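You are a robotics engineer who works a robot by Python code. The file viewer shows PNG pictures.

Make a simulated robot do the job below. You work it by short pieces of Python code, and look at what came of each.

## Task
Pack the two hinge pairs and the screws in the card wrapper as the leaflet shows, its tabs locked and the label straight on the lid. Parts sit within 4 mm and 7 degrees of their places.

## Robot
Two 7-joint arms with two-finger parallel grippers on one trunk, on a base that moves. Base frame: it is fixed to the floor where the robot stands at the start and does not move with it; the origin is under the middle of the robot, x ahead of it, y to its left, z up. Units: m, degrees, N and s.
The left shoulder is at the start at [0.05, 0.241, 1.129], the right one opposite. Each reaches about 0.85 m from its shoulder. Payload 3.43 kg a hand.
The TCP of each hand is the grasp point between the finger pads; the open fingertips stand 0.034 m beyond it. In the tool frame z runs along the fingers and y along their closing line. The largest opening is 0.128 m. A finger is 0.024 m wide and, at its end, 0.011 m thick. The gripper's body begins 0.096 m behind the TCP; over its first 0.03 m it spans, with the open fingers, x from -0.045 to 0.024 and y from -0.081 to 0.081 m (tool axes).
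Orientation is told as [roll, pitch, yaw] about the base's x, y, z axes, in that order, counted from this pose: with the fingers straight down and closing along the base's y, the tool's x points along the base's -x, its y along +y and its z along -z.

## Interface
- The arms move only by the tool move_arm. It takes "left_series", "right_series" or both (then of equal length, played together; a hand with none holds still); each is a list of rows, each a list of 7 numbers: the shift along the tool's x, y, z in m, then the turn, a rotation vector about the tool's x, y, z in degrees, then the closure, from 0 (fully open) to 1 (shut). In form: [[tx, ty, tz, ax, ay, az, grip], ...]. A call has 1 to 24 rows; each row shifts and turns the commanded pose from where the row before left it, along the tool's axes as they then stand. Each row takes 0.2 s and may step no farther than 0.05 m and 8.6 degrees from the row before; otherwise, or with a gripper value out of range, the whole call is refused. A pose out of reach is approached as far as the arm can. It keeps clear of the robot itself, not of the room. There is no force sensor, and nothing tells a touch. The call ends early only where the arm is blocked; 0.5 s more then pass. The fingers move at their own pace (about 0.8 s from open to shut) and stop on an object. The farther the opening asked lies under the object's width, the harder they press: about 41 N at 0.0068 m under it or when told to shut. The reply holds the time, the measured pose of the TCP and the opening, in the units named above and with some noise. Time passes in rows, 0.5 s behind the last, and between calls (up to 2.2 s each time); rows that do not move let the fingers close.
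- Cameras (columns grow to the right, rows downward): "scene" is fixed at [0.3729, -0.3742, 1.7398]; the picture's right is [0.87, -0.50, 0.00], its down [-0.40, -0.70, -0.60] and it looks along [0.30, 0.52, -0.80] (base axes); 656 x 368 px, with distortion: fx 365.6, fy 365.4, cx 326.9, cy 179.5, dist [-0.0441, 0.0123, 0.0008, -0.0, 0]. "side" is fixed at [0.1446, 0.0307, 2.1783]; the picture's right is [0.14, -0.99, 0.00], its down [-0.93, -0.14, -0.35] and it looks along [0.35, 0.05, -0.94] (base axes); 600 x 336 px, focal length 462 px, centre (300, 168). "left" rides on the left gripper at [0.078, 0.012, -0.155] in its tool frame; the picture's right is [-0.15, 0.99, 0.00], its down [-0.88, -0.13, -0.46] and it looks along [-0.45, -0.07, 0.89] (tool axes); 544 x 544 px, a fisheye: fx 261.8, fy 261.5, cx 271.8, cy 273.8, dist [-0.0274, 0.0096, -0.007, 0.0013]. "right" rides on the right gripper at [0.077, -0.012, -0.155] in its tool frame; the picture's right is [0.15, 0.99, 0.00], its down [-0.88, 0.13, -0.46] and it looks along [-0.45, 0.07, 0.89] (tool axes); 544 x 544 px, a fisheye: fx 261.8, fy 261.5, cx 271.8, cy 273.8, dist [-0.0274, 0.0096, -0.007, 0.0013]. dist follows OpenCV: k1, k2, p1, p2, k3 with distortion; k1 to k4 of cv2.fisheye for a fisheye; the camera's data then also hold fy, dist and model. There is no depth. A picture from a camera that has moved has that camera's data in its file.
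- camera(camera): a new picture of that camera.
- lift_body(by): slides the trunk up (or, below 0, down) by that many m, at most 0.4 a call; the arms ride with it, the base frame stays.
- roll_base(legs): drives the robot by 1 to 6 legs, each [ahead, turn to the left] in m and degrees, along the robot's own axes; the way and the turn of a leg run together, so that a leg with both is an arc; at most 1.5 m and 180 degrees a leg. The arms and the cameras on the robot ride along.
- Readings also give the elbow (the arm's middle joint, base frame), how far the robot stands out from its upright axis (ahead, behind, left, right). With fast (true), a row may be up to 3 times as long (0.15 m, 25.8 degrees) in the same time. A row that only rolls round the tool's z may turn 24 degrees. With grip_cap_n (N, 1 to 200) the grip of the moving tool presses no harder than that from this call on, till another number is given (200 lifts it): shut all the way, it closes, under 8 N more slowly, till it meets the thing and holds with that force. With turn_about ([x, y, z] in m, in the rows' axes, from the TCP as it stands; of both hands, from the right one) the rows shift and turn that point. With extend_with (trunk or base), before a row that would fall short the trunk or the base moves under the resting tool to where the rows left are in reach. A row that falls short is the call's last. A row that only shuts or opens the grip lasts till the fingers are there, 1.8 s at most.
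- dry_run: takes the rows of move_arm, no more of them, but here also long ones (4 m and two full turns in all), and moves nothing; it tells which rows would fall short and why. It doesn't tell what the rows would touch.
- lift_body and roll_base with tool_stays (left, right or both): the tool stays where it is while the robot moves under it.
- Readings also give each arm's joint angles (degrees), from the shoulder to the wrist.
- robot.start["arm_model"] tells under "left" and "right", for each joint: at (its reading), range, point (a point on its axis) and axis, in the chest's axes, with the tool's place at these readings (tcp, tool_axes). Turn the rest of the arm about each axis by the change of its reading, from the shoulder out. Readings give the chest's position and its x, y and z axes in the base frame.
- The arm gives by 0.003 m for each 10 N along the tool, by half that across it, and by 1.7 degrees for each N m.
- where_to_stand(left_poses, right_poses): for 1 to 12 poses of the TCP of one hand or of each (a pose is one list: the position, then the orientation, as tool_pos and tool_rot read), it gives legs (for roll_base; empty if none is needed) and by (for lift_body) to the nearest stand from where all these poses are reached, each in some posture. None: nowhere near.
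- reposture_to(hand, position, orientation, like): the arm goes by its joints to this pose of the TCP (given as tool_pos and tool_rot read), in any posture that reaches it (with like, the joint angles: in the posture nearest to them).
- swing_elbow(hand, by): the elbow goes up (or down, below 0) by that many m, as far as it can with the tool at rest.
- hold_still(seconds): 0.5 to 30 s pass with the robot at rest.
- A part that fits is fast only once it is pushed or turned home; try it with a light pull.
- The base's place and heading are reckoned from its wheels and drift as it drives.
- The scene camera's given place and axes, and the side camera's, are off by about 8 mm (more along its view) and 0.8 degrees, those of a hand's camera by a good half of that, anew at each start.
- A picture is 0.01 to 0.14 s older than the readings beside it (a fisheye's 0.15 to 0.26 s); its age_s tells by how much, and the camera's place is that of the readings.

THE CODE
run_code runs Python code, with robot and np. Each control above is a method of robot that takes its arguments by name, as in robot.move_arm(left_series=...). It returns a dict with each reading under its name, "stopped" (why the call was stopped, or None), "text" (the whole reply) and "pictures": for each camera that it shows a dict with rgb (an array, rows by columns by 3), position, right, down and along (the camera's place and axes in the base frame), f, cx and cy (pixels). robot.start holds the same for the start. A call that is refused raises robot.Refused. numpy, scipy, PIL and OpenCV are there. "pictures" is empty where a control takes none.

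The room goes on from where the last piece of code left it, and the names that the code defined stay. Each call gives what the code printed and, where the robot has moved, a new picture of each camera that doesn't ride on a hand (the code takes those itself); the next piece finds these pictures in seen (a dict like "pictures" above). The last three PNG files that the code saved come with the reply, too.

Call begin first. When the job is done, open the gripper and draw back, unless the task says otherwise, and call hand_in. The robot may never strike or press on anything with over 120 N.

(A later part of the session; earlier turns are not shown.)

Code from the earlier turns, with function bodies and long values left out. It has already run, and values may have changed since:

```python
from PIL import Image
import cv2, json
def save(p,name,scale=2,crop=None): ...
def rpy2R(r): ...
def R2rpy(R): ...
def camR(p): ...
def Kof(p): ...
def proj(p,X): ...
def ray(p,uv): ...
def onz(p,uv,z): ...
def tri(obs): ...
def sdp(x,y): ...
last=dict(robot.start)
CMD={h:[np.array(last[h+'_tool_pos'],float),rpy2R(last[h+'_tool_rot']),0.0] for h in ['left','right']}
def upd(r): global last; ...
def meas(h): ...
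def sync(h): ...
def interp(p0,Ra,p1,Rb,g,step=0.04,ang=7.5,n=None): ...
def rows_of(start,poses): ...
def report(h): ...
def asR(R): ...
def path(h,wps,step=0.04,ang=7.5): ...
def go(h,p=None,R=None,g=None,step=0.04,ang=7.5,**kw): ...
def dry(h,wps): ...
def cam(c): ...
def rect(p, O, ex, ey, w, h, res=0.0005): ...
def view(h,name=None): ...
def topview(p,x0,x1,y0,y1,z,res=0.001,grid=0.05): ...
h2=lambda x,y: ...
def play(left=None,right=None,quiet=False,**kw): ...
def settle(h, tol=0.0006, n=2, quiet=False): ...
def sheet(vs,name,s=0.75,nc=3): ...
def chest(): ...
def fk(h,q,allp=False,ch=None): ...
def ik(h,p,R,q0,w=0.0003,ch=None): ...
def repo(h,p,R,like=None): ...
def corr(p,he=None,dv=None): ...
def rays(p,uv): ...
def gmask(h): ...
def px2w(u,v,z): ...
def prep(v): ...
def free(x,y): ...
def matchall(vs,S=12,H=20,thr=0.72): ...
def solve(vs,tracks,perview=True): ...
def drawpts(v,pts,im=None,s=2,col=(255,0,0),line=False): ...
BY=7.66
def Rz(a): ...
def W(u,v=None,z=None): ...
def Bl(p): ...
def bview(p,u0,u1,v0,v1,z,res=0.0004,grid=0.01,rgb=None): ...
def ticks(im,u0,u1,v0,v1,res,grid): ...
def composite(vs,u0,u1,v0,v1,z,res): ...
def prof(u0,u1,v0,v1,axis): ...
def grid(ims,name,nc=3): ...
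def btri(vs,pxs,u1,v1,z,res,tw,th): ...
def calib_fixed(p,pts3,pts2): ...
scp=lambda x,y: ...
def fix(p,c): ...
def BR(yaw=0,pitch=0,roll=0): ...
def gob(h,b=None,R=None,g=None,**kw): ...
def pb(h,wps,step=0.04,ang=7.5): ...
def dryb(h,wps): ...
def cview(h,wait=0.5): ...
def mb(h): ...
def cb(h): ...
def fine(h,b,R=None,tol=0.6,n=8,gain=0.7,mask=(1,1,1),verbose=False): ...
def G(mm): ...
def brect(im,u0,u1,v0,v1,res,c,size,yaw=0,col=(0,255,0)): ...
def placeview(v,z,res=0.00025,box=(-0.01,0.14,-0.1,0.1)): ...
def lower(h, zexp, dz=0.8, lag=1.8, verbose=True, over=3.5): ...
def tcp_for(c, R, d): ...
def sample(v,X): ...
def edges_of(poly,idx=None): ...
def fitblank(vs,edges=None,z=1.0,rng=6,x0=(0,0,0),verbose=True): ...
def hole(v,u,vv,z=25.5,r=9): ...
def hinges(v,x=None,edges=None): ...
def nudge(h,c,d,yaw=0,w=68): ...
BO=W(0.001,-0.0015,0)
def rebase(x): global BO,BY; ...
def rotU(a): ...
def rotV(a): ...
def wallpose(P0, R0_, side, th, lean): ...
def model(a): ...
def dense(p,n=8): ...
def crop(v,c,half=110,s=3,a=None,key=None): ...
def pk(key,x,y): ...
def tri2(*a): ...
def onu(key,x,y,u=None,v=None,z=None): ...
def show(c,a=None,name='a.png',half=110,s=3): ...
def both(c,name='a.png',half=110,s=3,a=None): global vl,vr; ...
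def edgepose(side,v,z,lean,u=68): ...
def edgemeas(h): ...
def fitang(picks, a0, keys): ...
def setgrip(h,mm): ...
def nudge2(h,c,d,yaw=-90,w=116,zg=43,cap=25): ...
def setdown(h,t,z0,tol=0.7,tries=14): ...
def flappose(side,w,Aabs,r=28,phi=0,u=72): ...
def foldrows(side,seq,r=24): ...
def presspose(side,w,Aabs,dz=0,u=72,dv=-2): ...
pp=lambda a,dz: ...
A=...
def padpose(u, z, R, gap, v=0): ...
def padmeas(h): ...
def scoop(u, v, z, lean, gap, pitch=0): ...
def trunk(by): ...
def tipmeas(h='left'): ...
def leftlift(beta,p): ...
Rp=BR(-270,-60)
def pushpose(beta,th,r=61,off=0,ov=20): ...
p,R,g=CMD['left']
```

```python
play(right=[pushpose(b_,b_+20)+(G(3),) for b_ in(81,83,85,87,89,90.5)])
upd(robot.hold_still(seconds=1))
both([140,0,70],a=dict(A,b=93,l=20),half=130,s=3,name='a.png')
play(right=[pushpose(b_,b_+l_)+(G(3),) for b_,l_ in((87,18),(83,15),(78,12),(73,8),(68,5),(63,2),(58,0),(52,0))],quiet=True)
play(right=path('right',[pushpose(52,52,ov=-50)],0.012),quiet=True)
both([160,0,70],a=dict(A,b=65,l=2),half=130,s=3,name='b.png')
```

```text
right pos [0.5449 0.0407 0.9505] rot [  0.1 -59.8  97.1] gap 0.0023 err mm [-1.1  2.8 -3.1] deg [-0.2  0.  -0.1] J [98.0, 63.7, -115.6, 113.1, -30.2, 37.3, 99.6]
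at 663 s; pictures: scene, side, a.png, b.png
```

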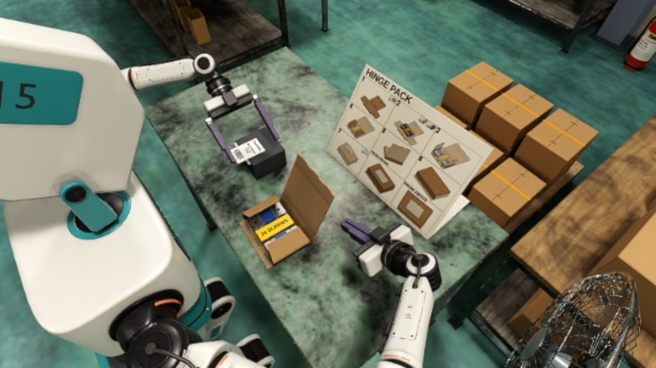

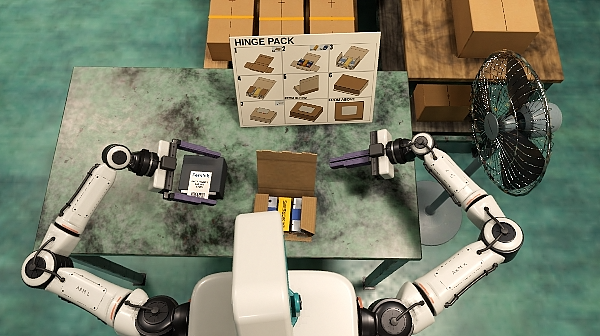

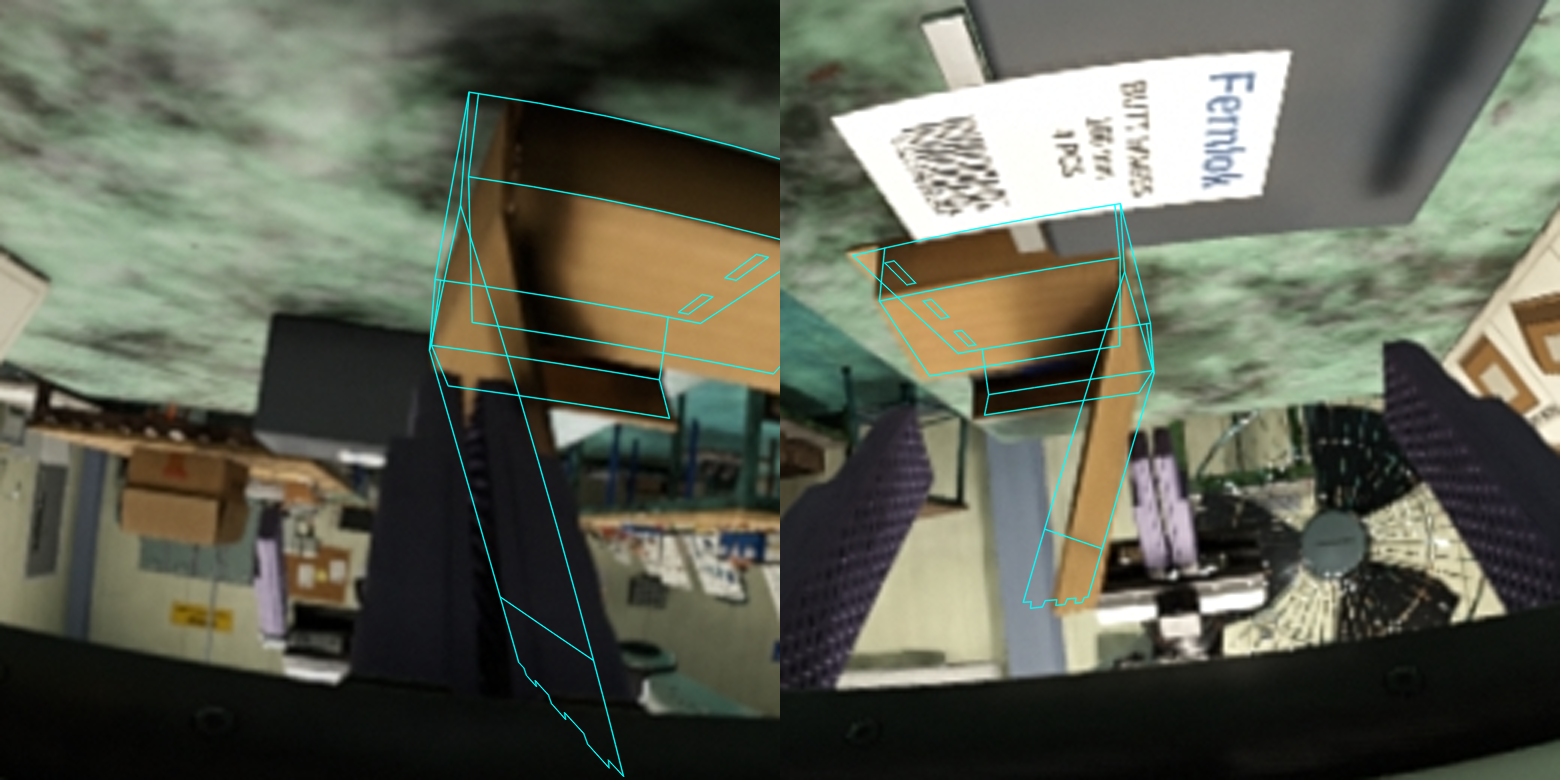

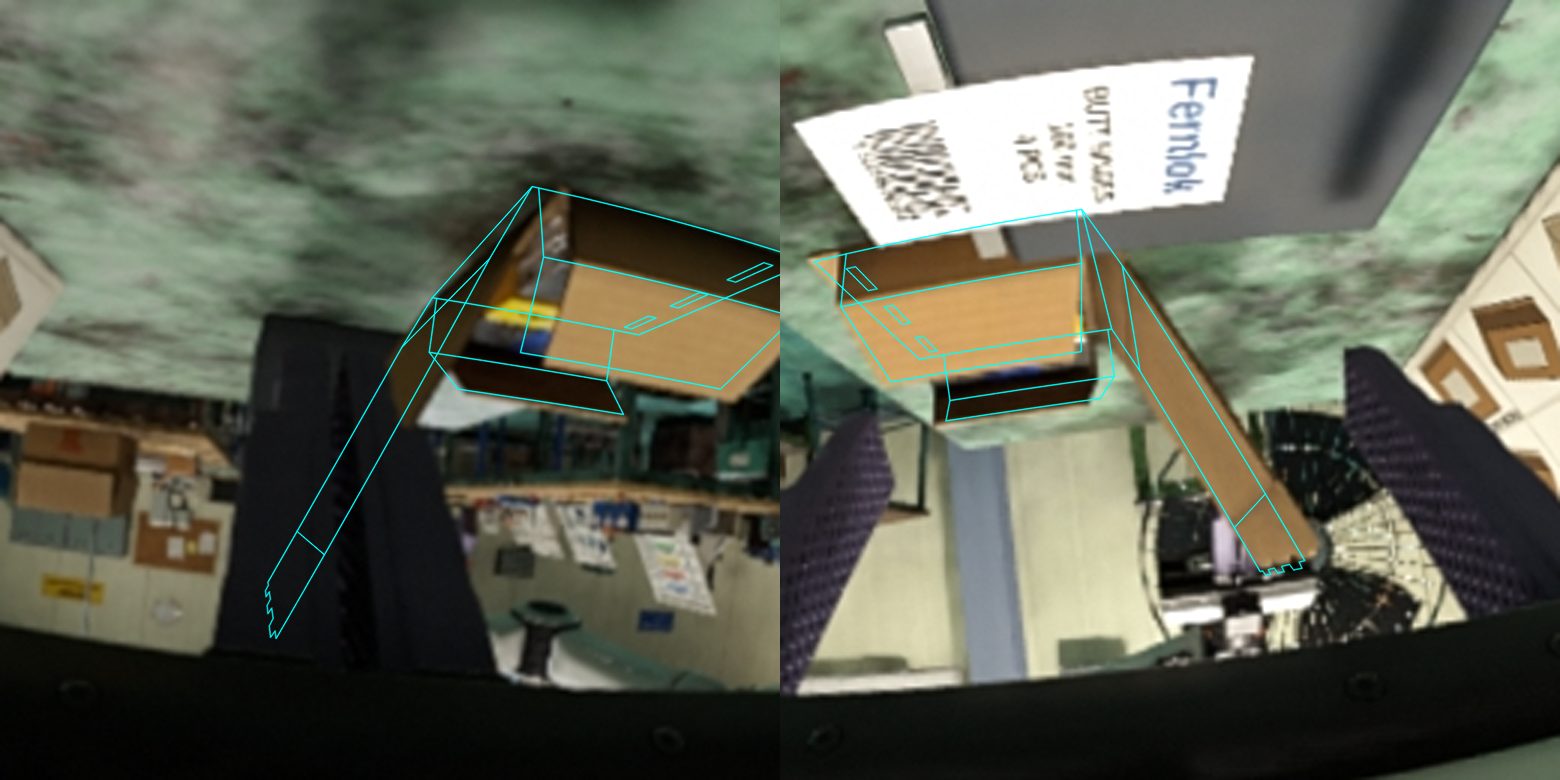

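```python
p,R,g=CMD['right']
play(right=path('right',[(p-R[:,2]*0.07,R)],0.02),left=pb('left',[([90,150,170],BR(-50,-20)),([50,10,115],BR(0,-5))],0.03))
vl=cview('left')
EF=[((0,83.3),(0,-83.3)),((0,-83.3),(17,-83.3)),((17,83.3),(0,83.3))]
x=fitblank([vl],z=2,edges=EF,rng=14,x0=(0,0,-3));x=fitblank([vl],z=2,edges=EF,rng=5,x0=x)
grid([bview(vl,-0.07,0.15,-0.12,0.12,0.002,0.0003),cv2.resize(crop(vl,[60,0,20],130,3,dict(A,b=62,l=0,du=x[0],dv=x[1],yaw=x[2])),(800,733))],'a.png',2)
```

```text
left pos [0.457  0.1317 0.9628] rot [ 0.  -5.2  7.3] gap 0.1278 err mm [-4.8  1.  -3. ] deg [ 0.  -0.2  0. ] J [95.7, 14.2, -86.8, 114.7, 91.8, -92.7, 98.9]
right pos [ 0.6391 -0.0786  0.996 ] rot [  0.7 -59.9  96.9] gap 0.003 err mm [-1.2  3.1 -2.1] deg [-0.1  0.3  0.2] J [97.3, 65.9, -107.4, 85.2, -24.5, 67.6, 91.0]
Traceback (most recent call last):
  File "code93", line 6, in <module>
    x=fitblank([vl],z=2,edges=EF,rng=14,x0=(0,0,-3));x=fitblank([vl],z=2,edges=EF,rng=5,x0=x)
  File "code32", line 29, in fitblank
    sol=least_squares(lambda y:np.r_[A@y-b,y[3]*2,y[:3]*0.02],np.zeros(4),loss='soft_l1',f_scale=0.4);x+=sol.x[:3]
  File "code32", line 29, in <lambda>
    sol=least_squares(lambda y:np.r_[A@y-b,y[3]*2,y[:3]*0.02],np.zeros(4),loss='soft_l1',f_scale=0.4);x+=sol.x[:3]
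                                     ~^~
ValueError: matmul: Input operand 1 has a mismatch in its core dimension 0, with gufunc signature (n?,k),(k,m?)->(n?,m?) (size 4 is different from 0)
at 667 s; pictures: scene, side
```

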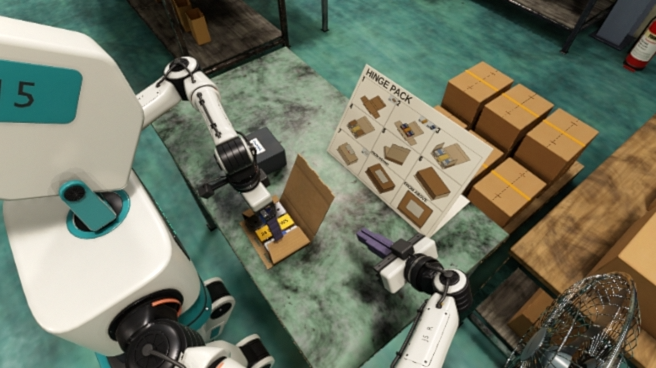

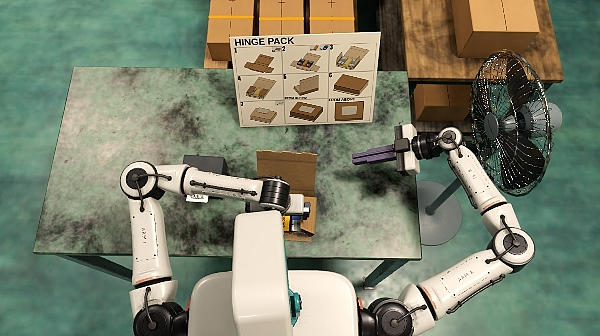

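```python
Image.fromarray(bview(vl,-0.07,0.15,-0.12,0.12,0.002,0.00025)).save('a.png')
```

```text
at 667 s; pictures: a.png
```

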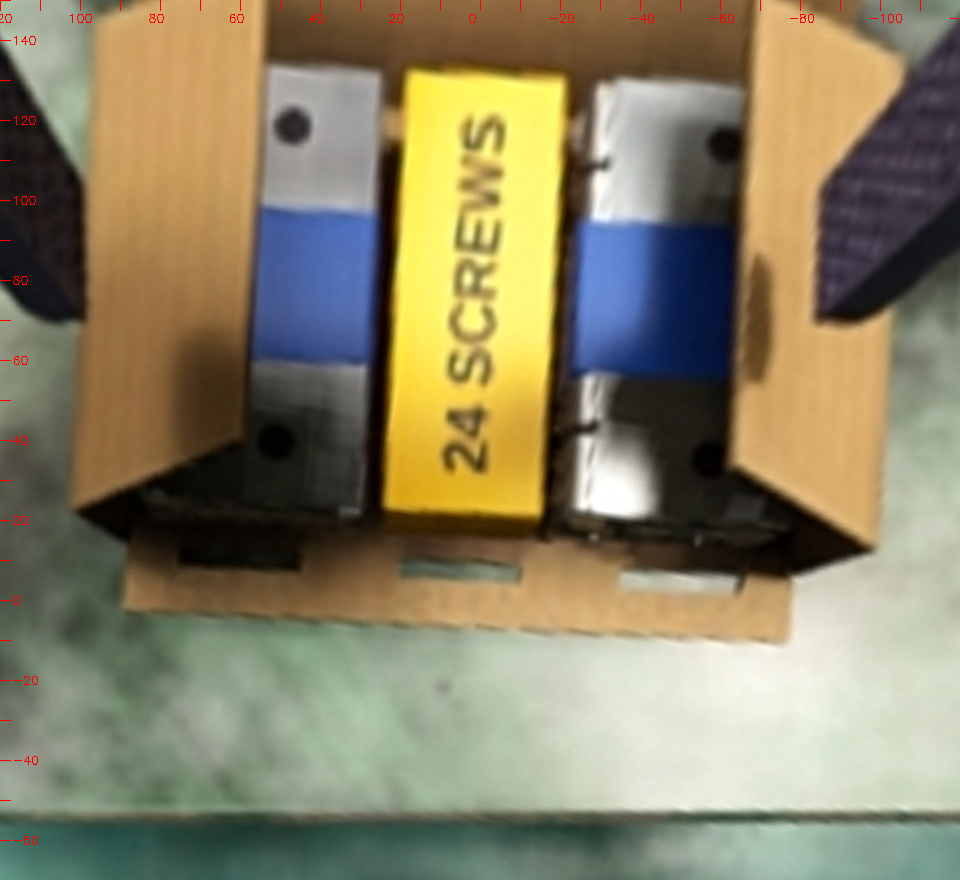

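```python
rebase([-6.4,5.7,-2.83])
try: x=fitblank([vl],z=2,edges=EF,rng=4)
except Exception as e: print('fit',e);x=np.zeros(3)
hinges(vl,x)
grid([placeview(vl,25.5),placeview(vl,2)],'a.png',1)
Image.fromarray(crop(vl,[120,0,60],170,3,dict(A,b=62,l=0))).save('b.png')
```

```text
blank du,dv,dyaw [-0.05  0.33  0.13] n 62 grow 0.18 res 0.09
  L offset [ 0.4 -0.4] yaw -0.3 len 72.0 q [0.98 0.96]
  R offset [0.9 2.1] yaw -1.1 len 71.8 q [0.89 0.72]
at 667 s; pictures: a.png, b.png
```

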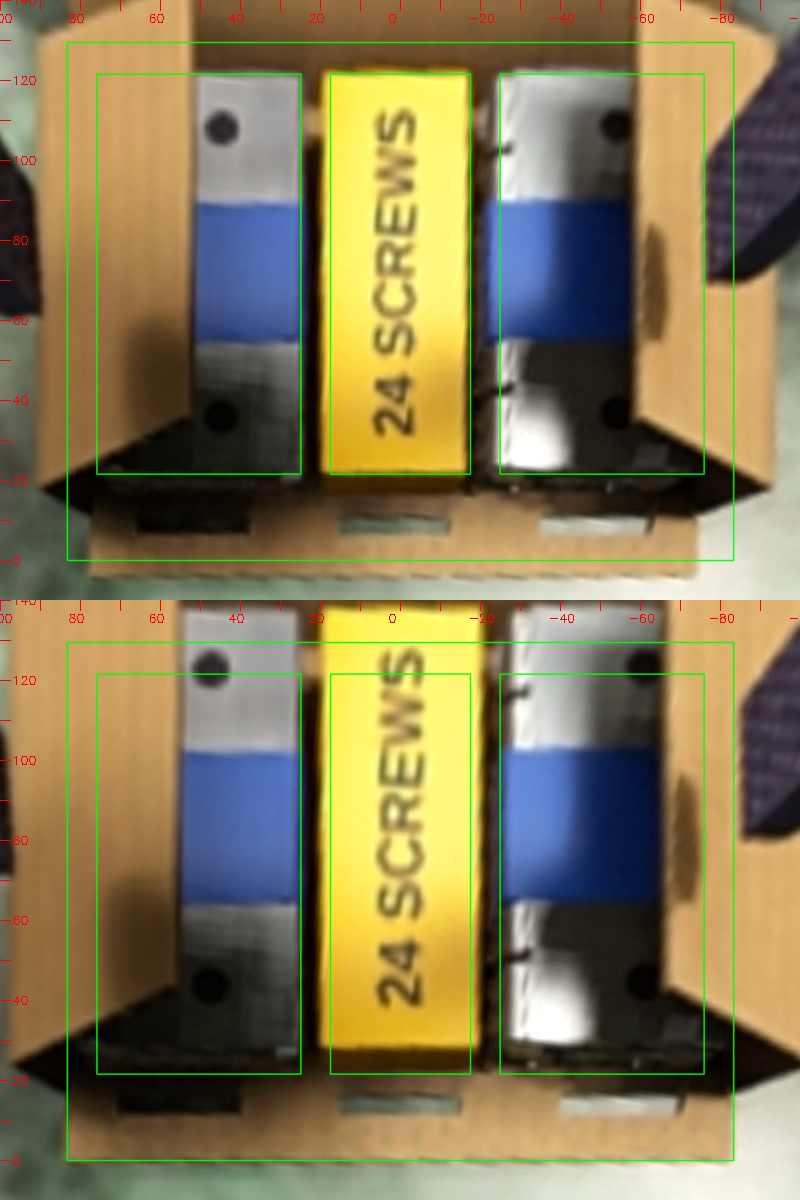

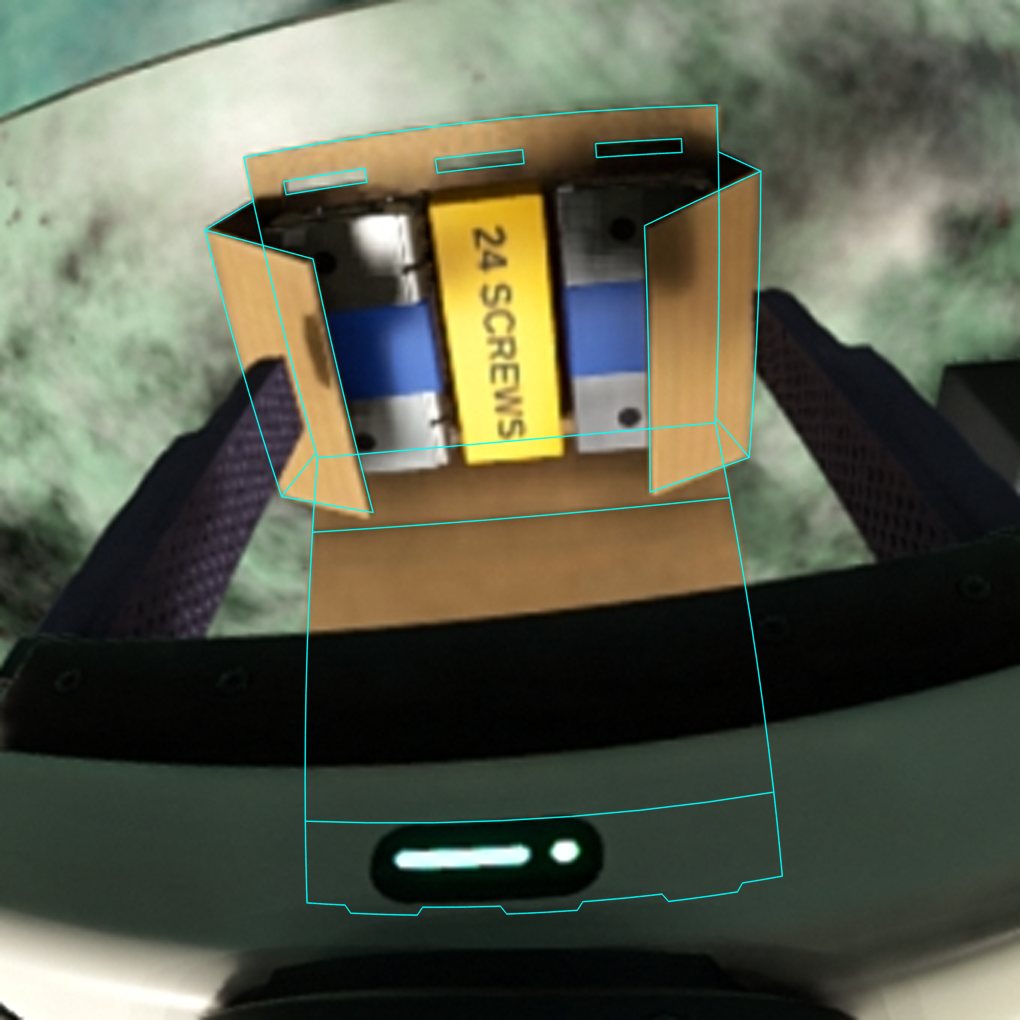

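```python
rebase([0,0.3,0.1])
def chainpts(b,l,f,r=0):
    t1=np.radians(b);t2=t1+np.radians(l);t3=t2+np.radians(f)
    return np.array([129.5,1])+34*np.array([np.cos(t1),np.sin(t1)])+115.2*np.array([np.cos(t2),np.sin(t2)])+r*np.array([np.cos(t3),np.sin(t3)])
def sidefork(b,l,f,ov=18,r=24):
    c=chainpts(b,l,f,r);t=np.radians(b+l+f)
    x=np.array([-np.cos(t),0,-np.sin(t)]);z=np.array([0,1.,0]);R=Rz(BY)@np.c_[x,np.cross(z,x),z]
    return W(c[0]/1000,(-83.3+ov-34)/1000,c[1]/1000),R
gob('left',[150,230,170],BR(-90,-45))
setgrip('right',36)
dry('right',[sidefork(62,0,0,-60),sidefork(62,0,0),sidefork(62,0,60),sidefork(62,0,120)])
play(right=path('right',[sidefork(62,0,0,-60),sidefork(62,0,0,-15)],0.02))
both([180,0,110],a=dict(A,b=62,l=0),half=130,s=3)
```

```text
left pos [0.5352 0.36   1.0214] rot [  0.2 -45.4 -85.5] gap 0.1278 err mm [-2.4 -0.8  0.6] deg [-0.4 -0.2  0.1] J [74.4, 63.4, -63.6, 95.9, 124.7, -81.6, -62.5]
every row is in reach
right pos [0.6243 0.0091 1.0024] rot [ 89.9 -61.9   4.6] gap 0.036 err mm [-2.8  4.6 -2.3] deg [-0.1  0.1 -0. ] J [78.3, 60.8, -101.7, 88.4, 8.6, 59.1, 92.1]
at 674 s; pictures: scene, side, a.png
```

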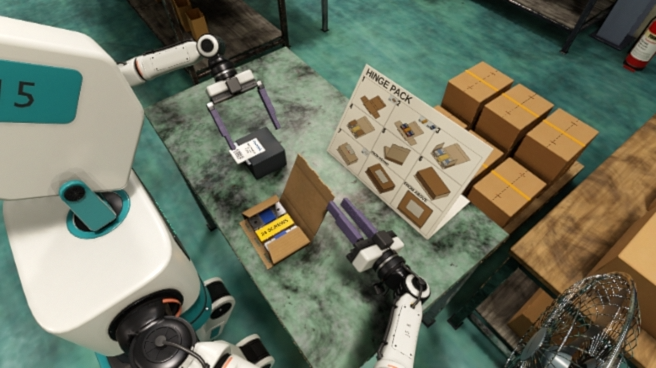

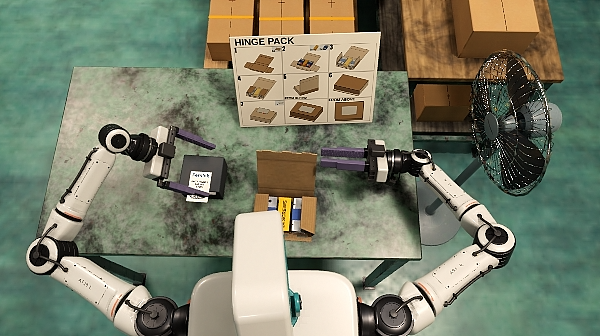

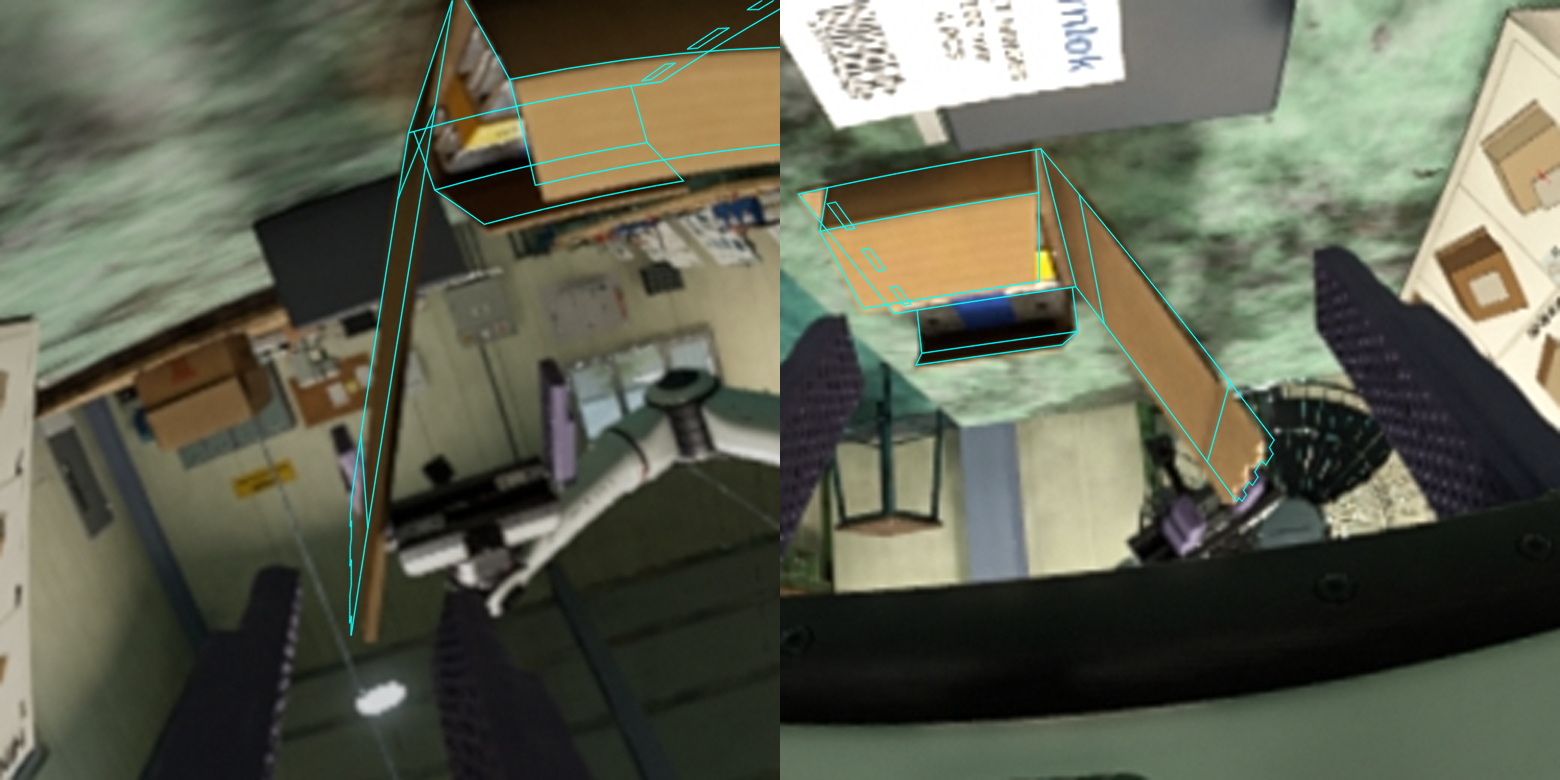

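```python
play(right=path('right',[sidefork(63.3,0,0,-30)],0.01),quiet=True)
repo('right',*sidefork(63.3,0,0,-28))
play(right=path('right',[sidefork(63.3,0,0,17)],0.006))
vr=cview('right');i1=crop(vr,[200,-83,140],100,4,dict(A,b=63.3))
setgrip('right',6)
go('right',g=1.0,grip_cap_n=25,quiet=True);go('right');
vr=cview('right');grid([i1,crop(vr,[200,-83,140],100,4,dict(A,b=63.3))],'a.png',2)
```

```text
right pos [ 0.6242 -0.0099  1.0057] rot [ 89.9 -63.4   4.7] gap 0.036 err mm [-0.4 -1.2 -0.8] deg [-0.  -0.1  0.1] J [78.5, 62.6, -101.3, 87.7, 7.7, 61.4, 91.7]
right pos [0.6205 0.0365 1.0062] rot [ 89.9 -63.4   4.7] gap 0.036 err mm [-0.5  0.4 -0.3] deg [-0.  -0.1  0.1] J [77.8, 58.7, -100.1, 90.8, 8.3, 54.4, 91.2]
right pos [0.6207 0.0361 1.0063] rot [ 89.9 -63.5   4.8] gap 0.0022 err mm [-0.3 -0.  -0.2] deg [-0.  -0.2  0.2] J [77.8, 58.7, -100.1, 90.7, 8.3, 54.5, 91.2]
at 681 s; pictures: scene, side, a.png
```

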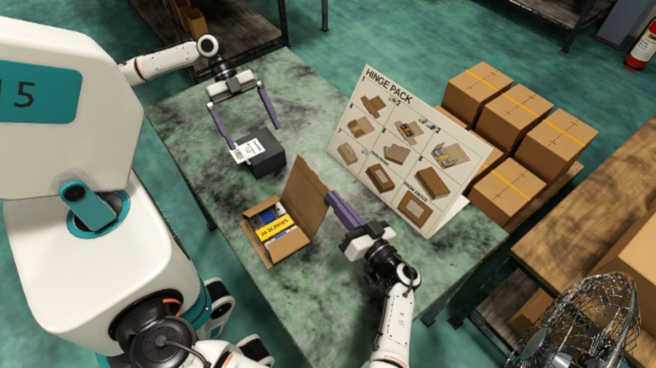

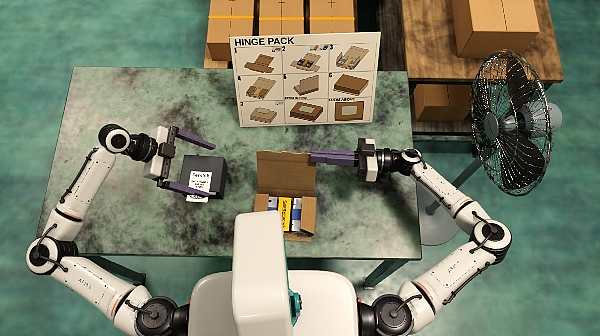

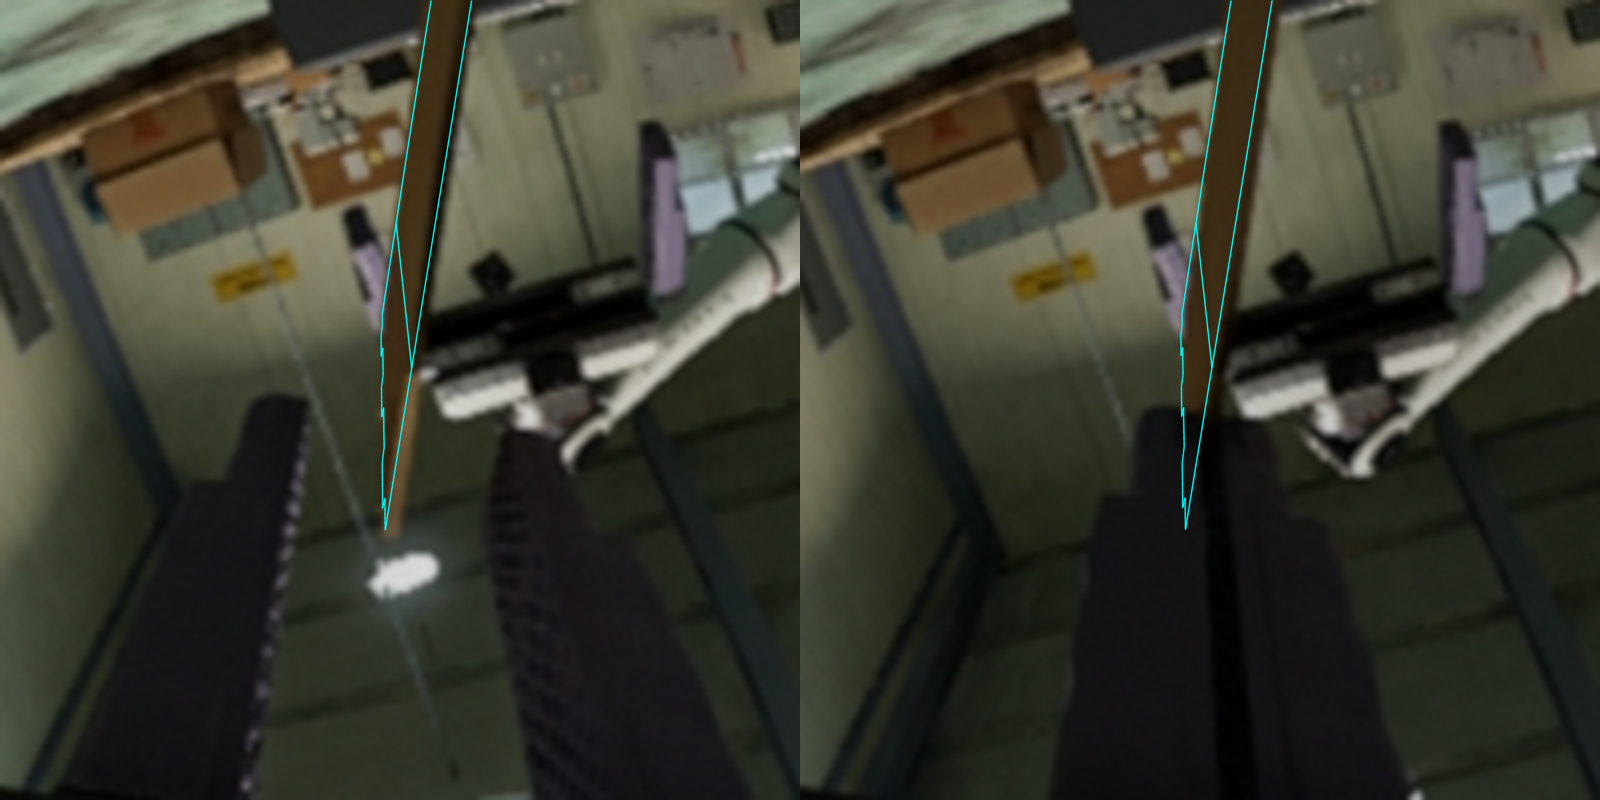

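```python
seq=[(63.3,l_,f_) for l_,f_ in zip([4,8,12,16,20,24,28,31,34,36,38,40,41,42],np.linspace(2,60,14))]
play(right=[sidefork(*s,17)+(1.0,) for s in seq])
vl=cview('left');i1=crop(vl,[130,0,80],110,3,dict(A,b=63.3,l=42,f=60))
seq=[(63.3,l_,f_) for l_,f_ in zip(np.linspace(42.5,48,11),np.linspace(65,112,11))]
play(right=[sidefork(*s,17)+(1.0,) for s in seq])
vl=cview('left');vr=cview('right',0);A2=dict(A,b=63.3,l=48,f=112)
grid([i1,crop(vl,[130,0,80],110,3,A2),crop(vr,[110,-83,100],110,3,A2)],'a.png',2)
```

```text
right pos [0.506  0.0262 1.0013] rot [ -90.3  -14.5 -175.4] gap 0.0022 err mm [ 0.7 -0.7  1.9] deg [ 0.3 -0.2 -0. ] J [56.7, 74.3, -82.5, 116.7, 0.3, 43.8, -11.8]
right pos [0.4997 0.0268 0.9753] rot [ -90.1   43.4 -175.4] gap 0.0022 err mm [0.1 0.4 2.3] deg [ 0.1 -0.1  0.1] J [42.6, 72.5, -70.9, 115.2, -4.8, 44.5, -69.4]
at 688 s; pictures: scene, side, a.png
```

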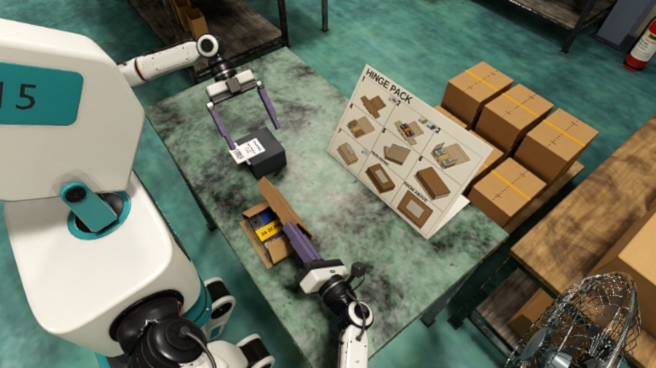

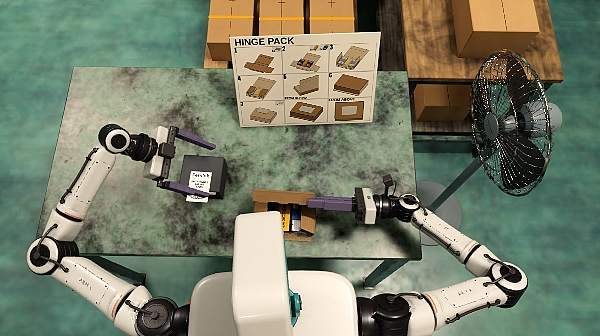

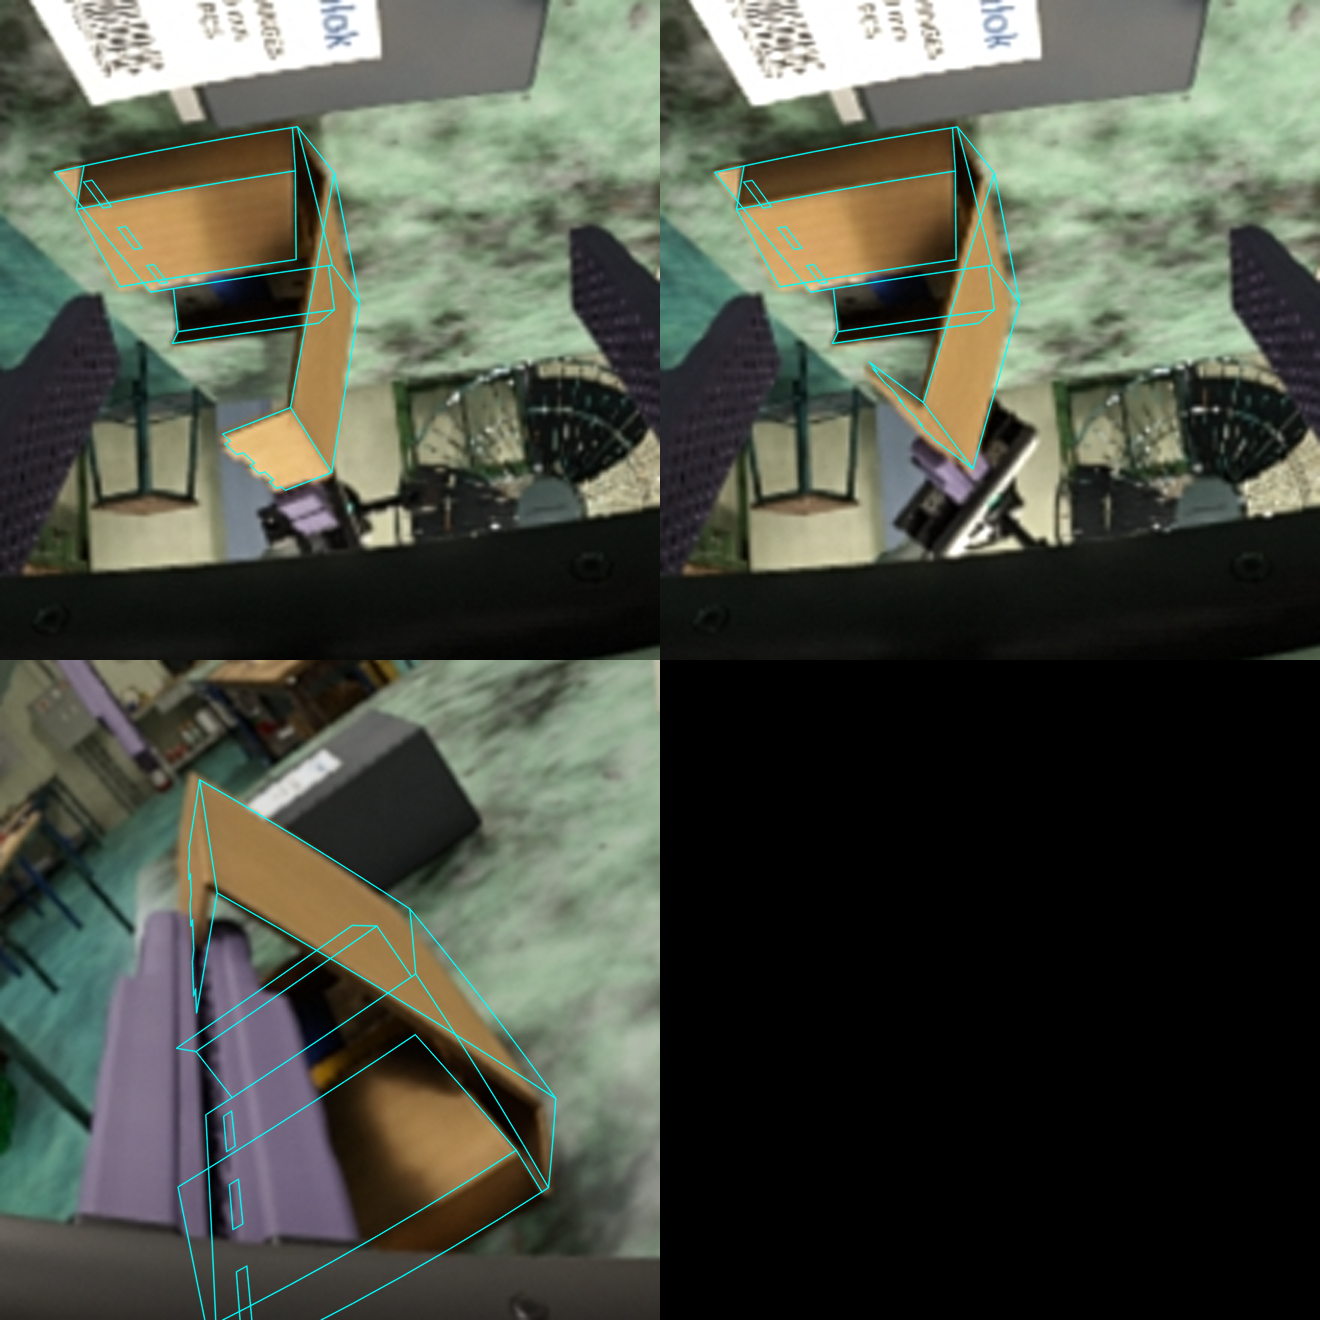

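```python
play(right=[sidefork(63.3,48,f_,17)+(1.0,) for f_ in(114.5,117)],quiet=True);upd(robot.hold_still(seconds=1))
seq=[(63.3,l_,f_) for l_,f_ in zip(np.linspace(45,20,8),np.linspace(114,89,8))]
play(right=[sidefork(*s,17)+(1.0,) for s in seq])
setgrip('right',24)
play(right=path('right',[sidefork(63.3,20,89,-40)],0.008),quiet=True)
A2=dict(A,b=63.3,l=20,f=88)
both([150,0,90],a=A2,half=130,s=3)
```

```text
right pos [0.5482 0.0315 0.9999] rot [ -90.    -7.8 -175.4] gap 0.0022 err mm [-0.2  1.2  0.1] deg [-0.   0.1  0. ] J [58.8, 68.6, -81.7, 107.5, -1.7, 47.3, -14.5]
at 695 s; pictures: scene, side, a.png
```

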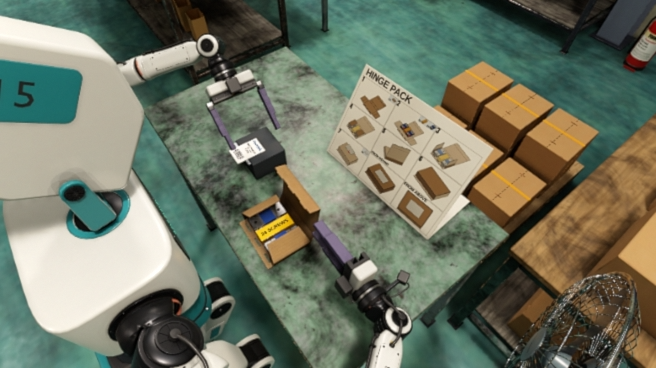

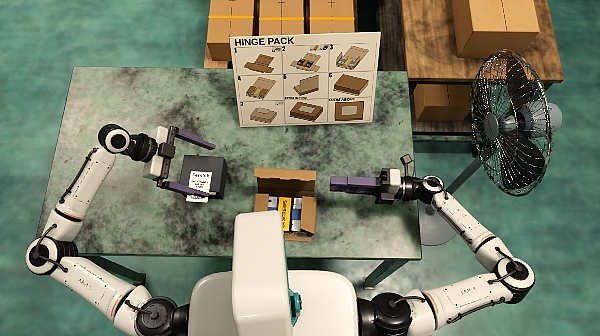

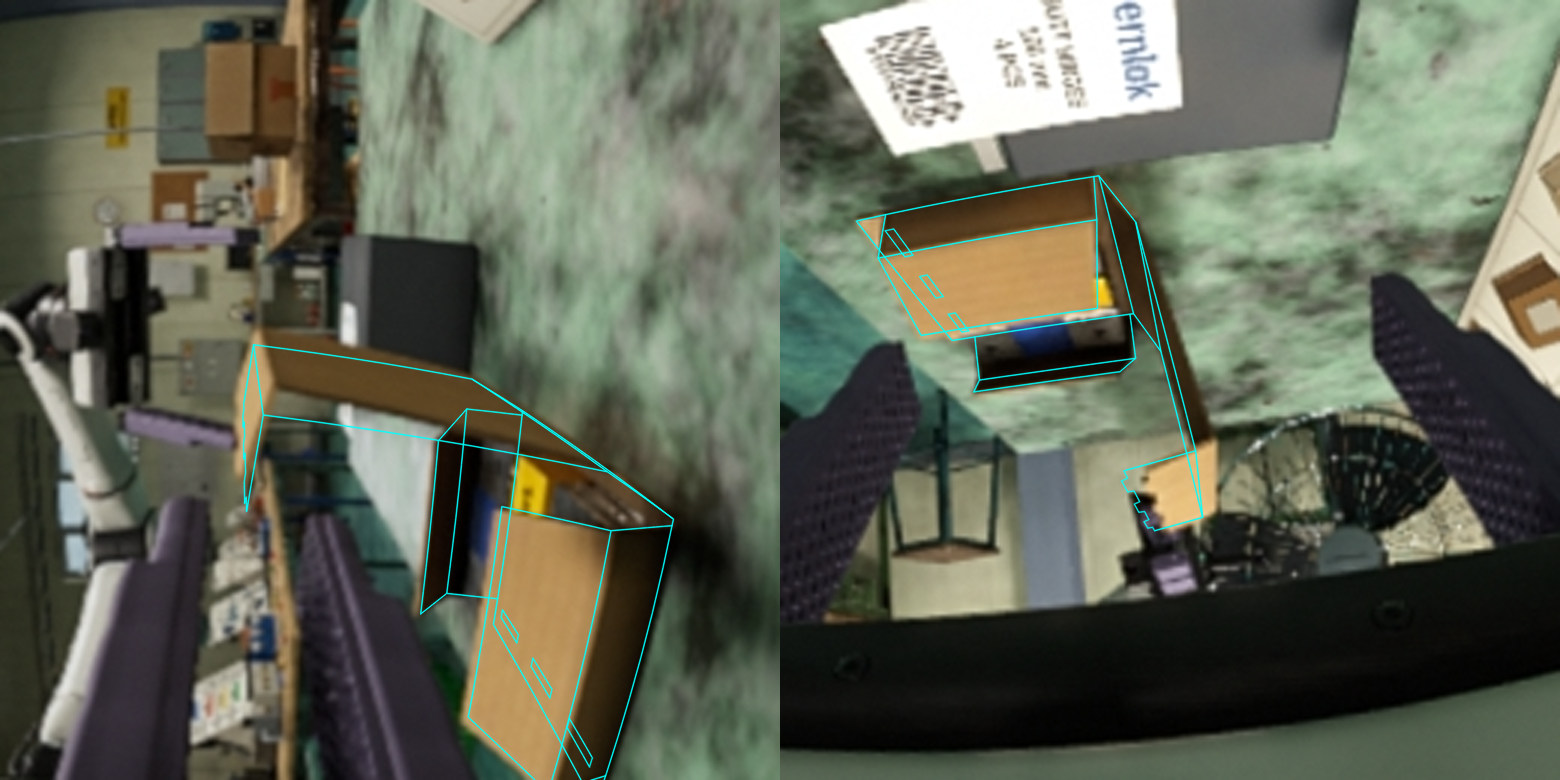

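```python
A2=fitang([('right',267,388,(8,2)),('right',239,477,(8,3)),('right',607,470,(8,1)),('right',257,331,(8,17)),('left',1216,439,(8,17)),('left',1216,508,(8,2)),('left',1138,221,(8,18))],A2,['b','l','f'])
grid([crop(vr,[170,-40,130],60,6,None,'a'),crop(vr,[170,-40,130],60,6,A2,'a'),crop(vl,[160,40,130],60,6,None,'b'),crop(vl,[160,40,130],60,6,A2,'b')],'a.png',2)
```

```text
{'b': np.float64(61.5), 'l': np.float64(17.7), 'f': np.float64(84.0)} res [ 0.7 -0.9 -0.3  1.2  0.5 -0.4 -0.1 -1.3 -0.1  1.5  0.   1.4 -0.3 -0.1]
at 695 s; pictures: a.png
```

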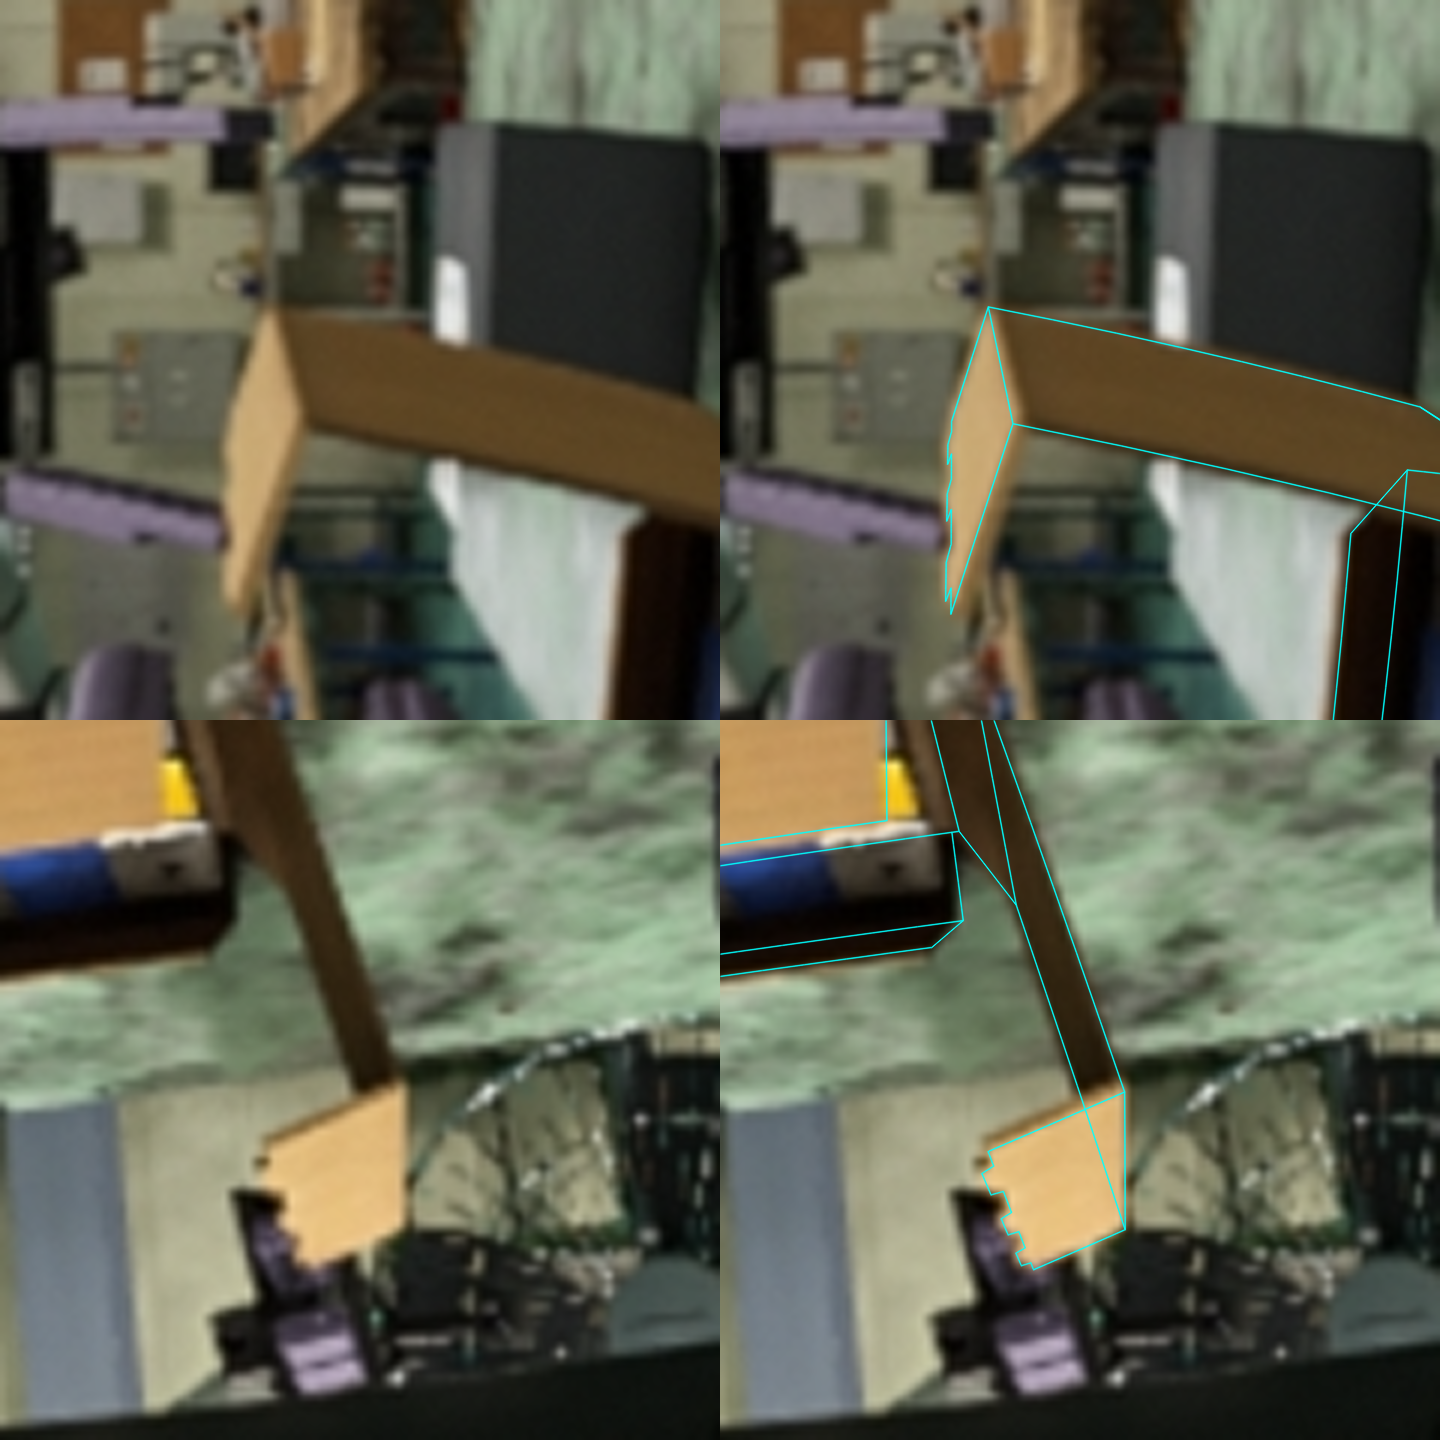

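```python
print(A2, BO, BY)
print(mb('left'),mb('right'))
```

```text
{'wR': np.float64(74.45133510433115), 'fR': np.float64(75.61557524110867), 'wL': np.float64(77.62075582685691), 'fL': np.float64(71.11885405016749), 'du': 0, 'dv': 0, 'yaw': 0, 'b': np.float64(61.53927260257712), 'l': np.float64(17.694649199238384), 'f': np.float64(84.00778883608844)} [0.4064 0.1196 0.8508] 4.56
[146.9528 230.1345 170.9079] [ 132.5173 -157.1437  149.3079]
at 695 s; pictures: none, as the robot has not moved
```

```python
both((100,0,70),a=A2,half=150,s=2.5 if False else 2,name='a.png')
save(vr['rgb'],'r.png') 
save(vl['rgb'],'l.png')
print(last['text'] if 'text' in last else last.keys())
```

```text
taken
at 696 s; pictures: scene, side, a.png, r.png, l.png
```

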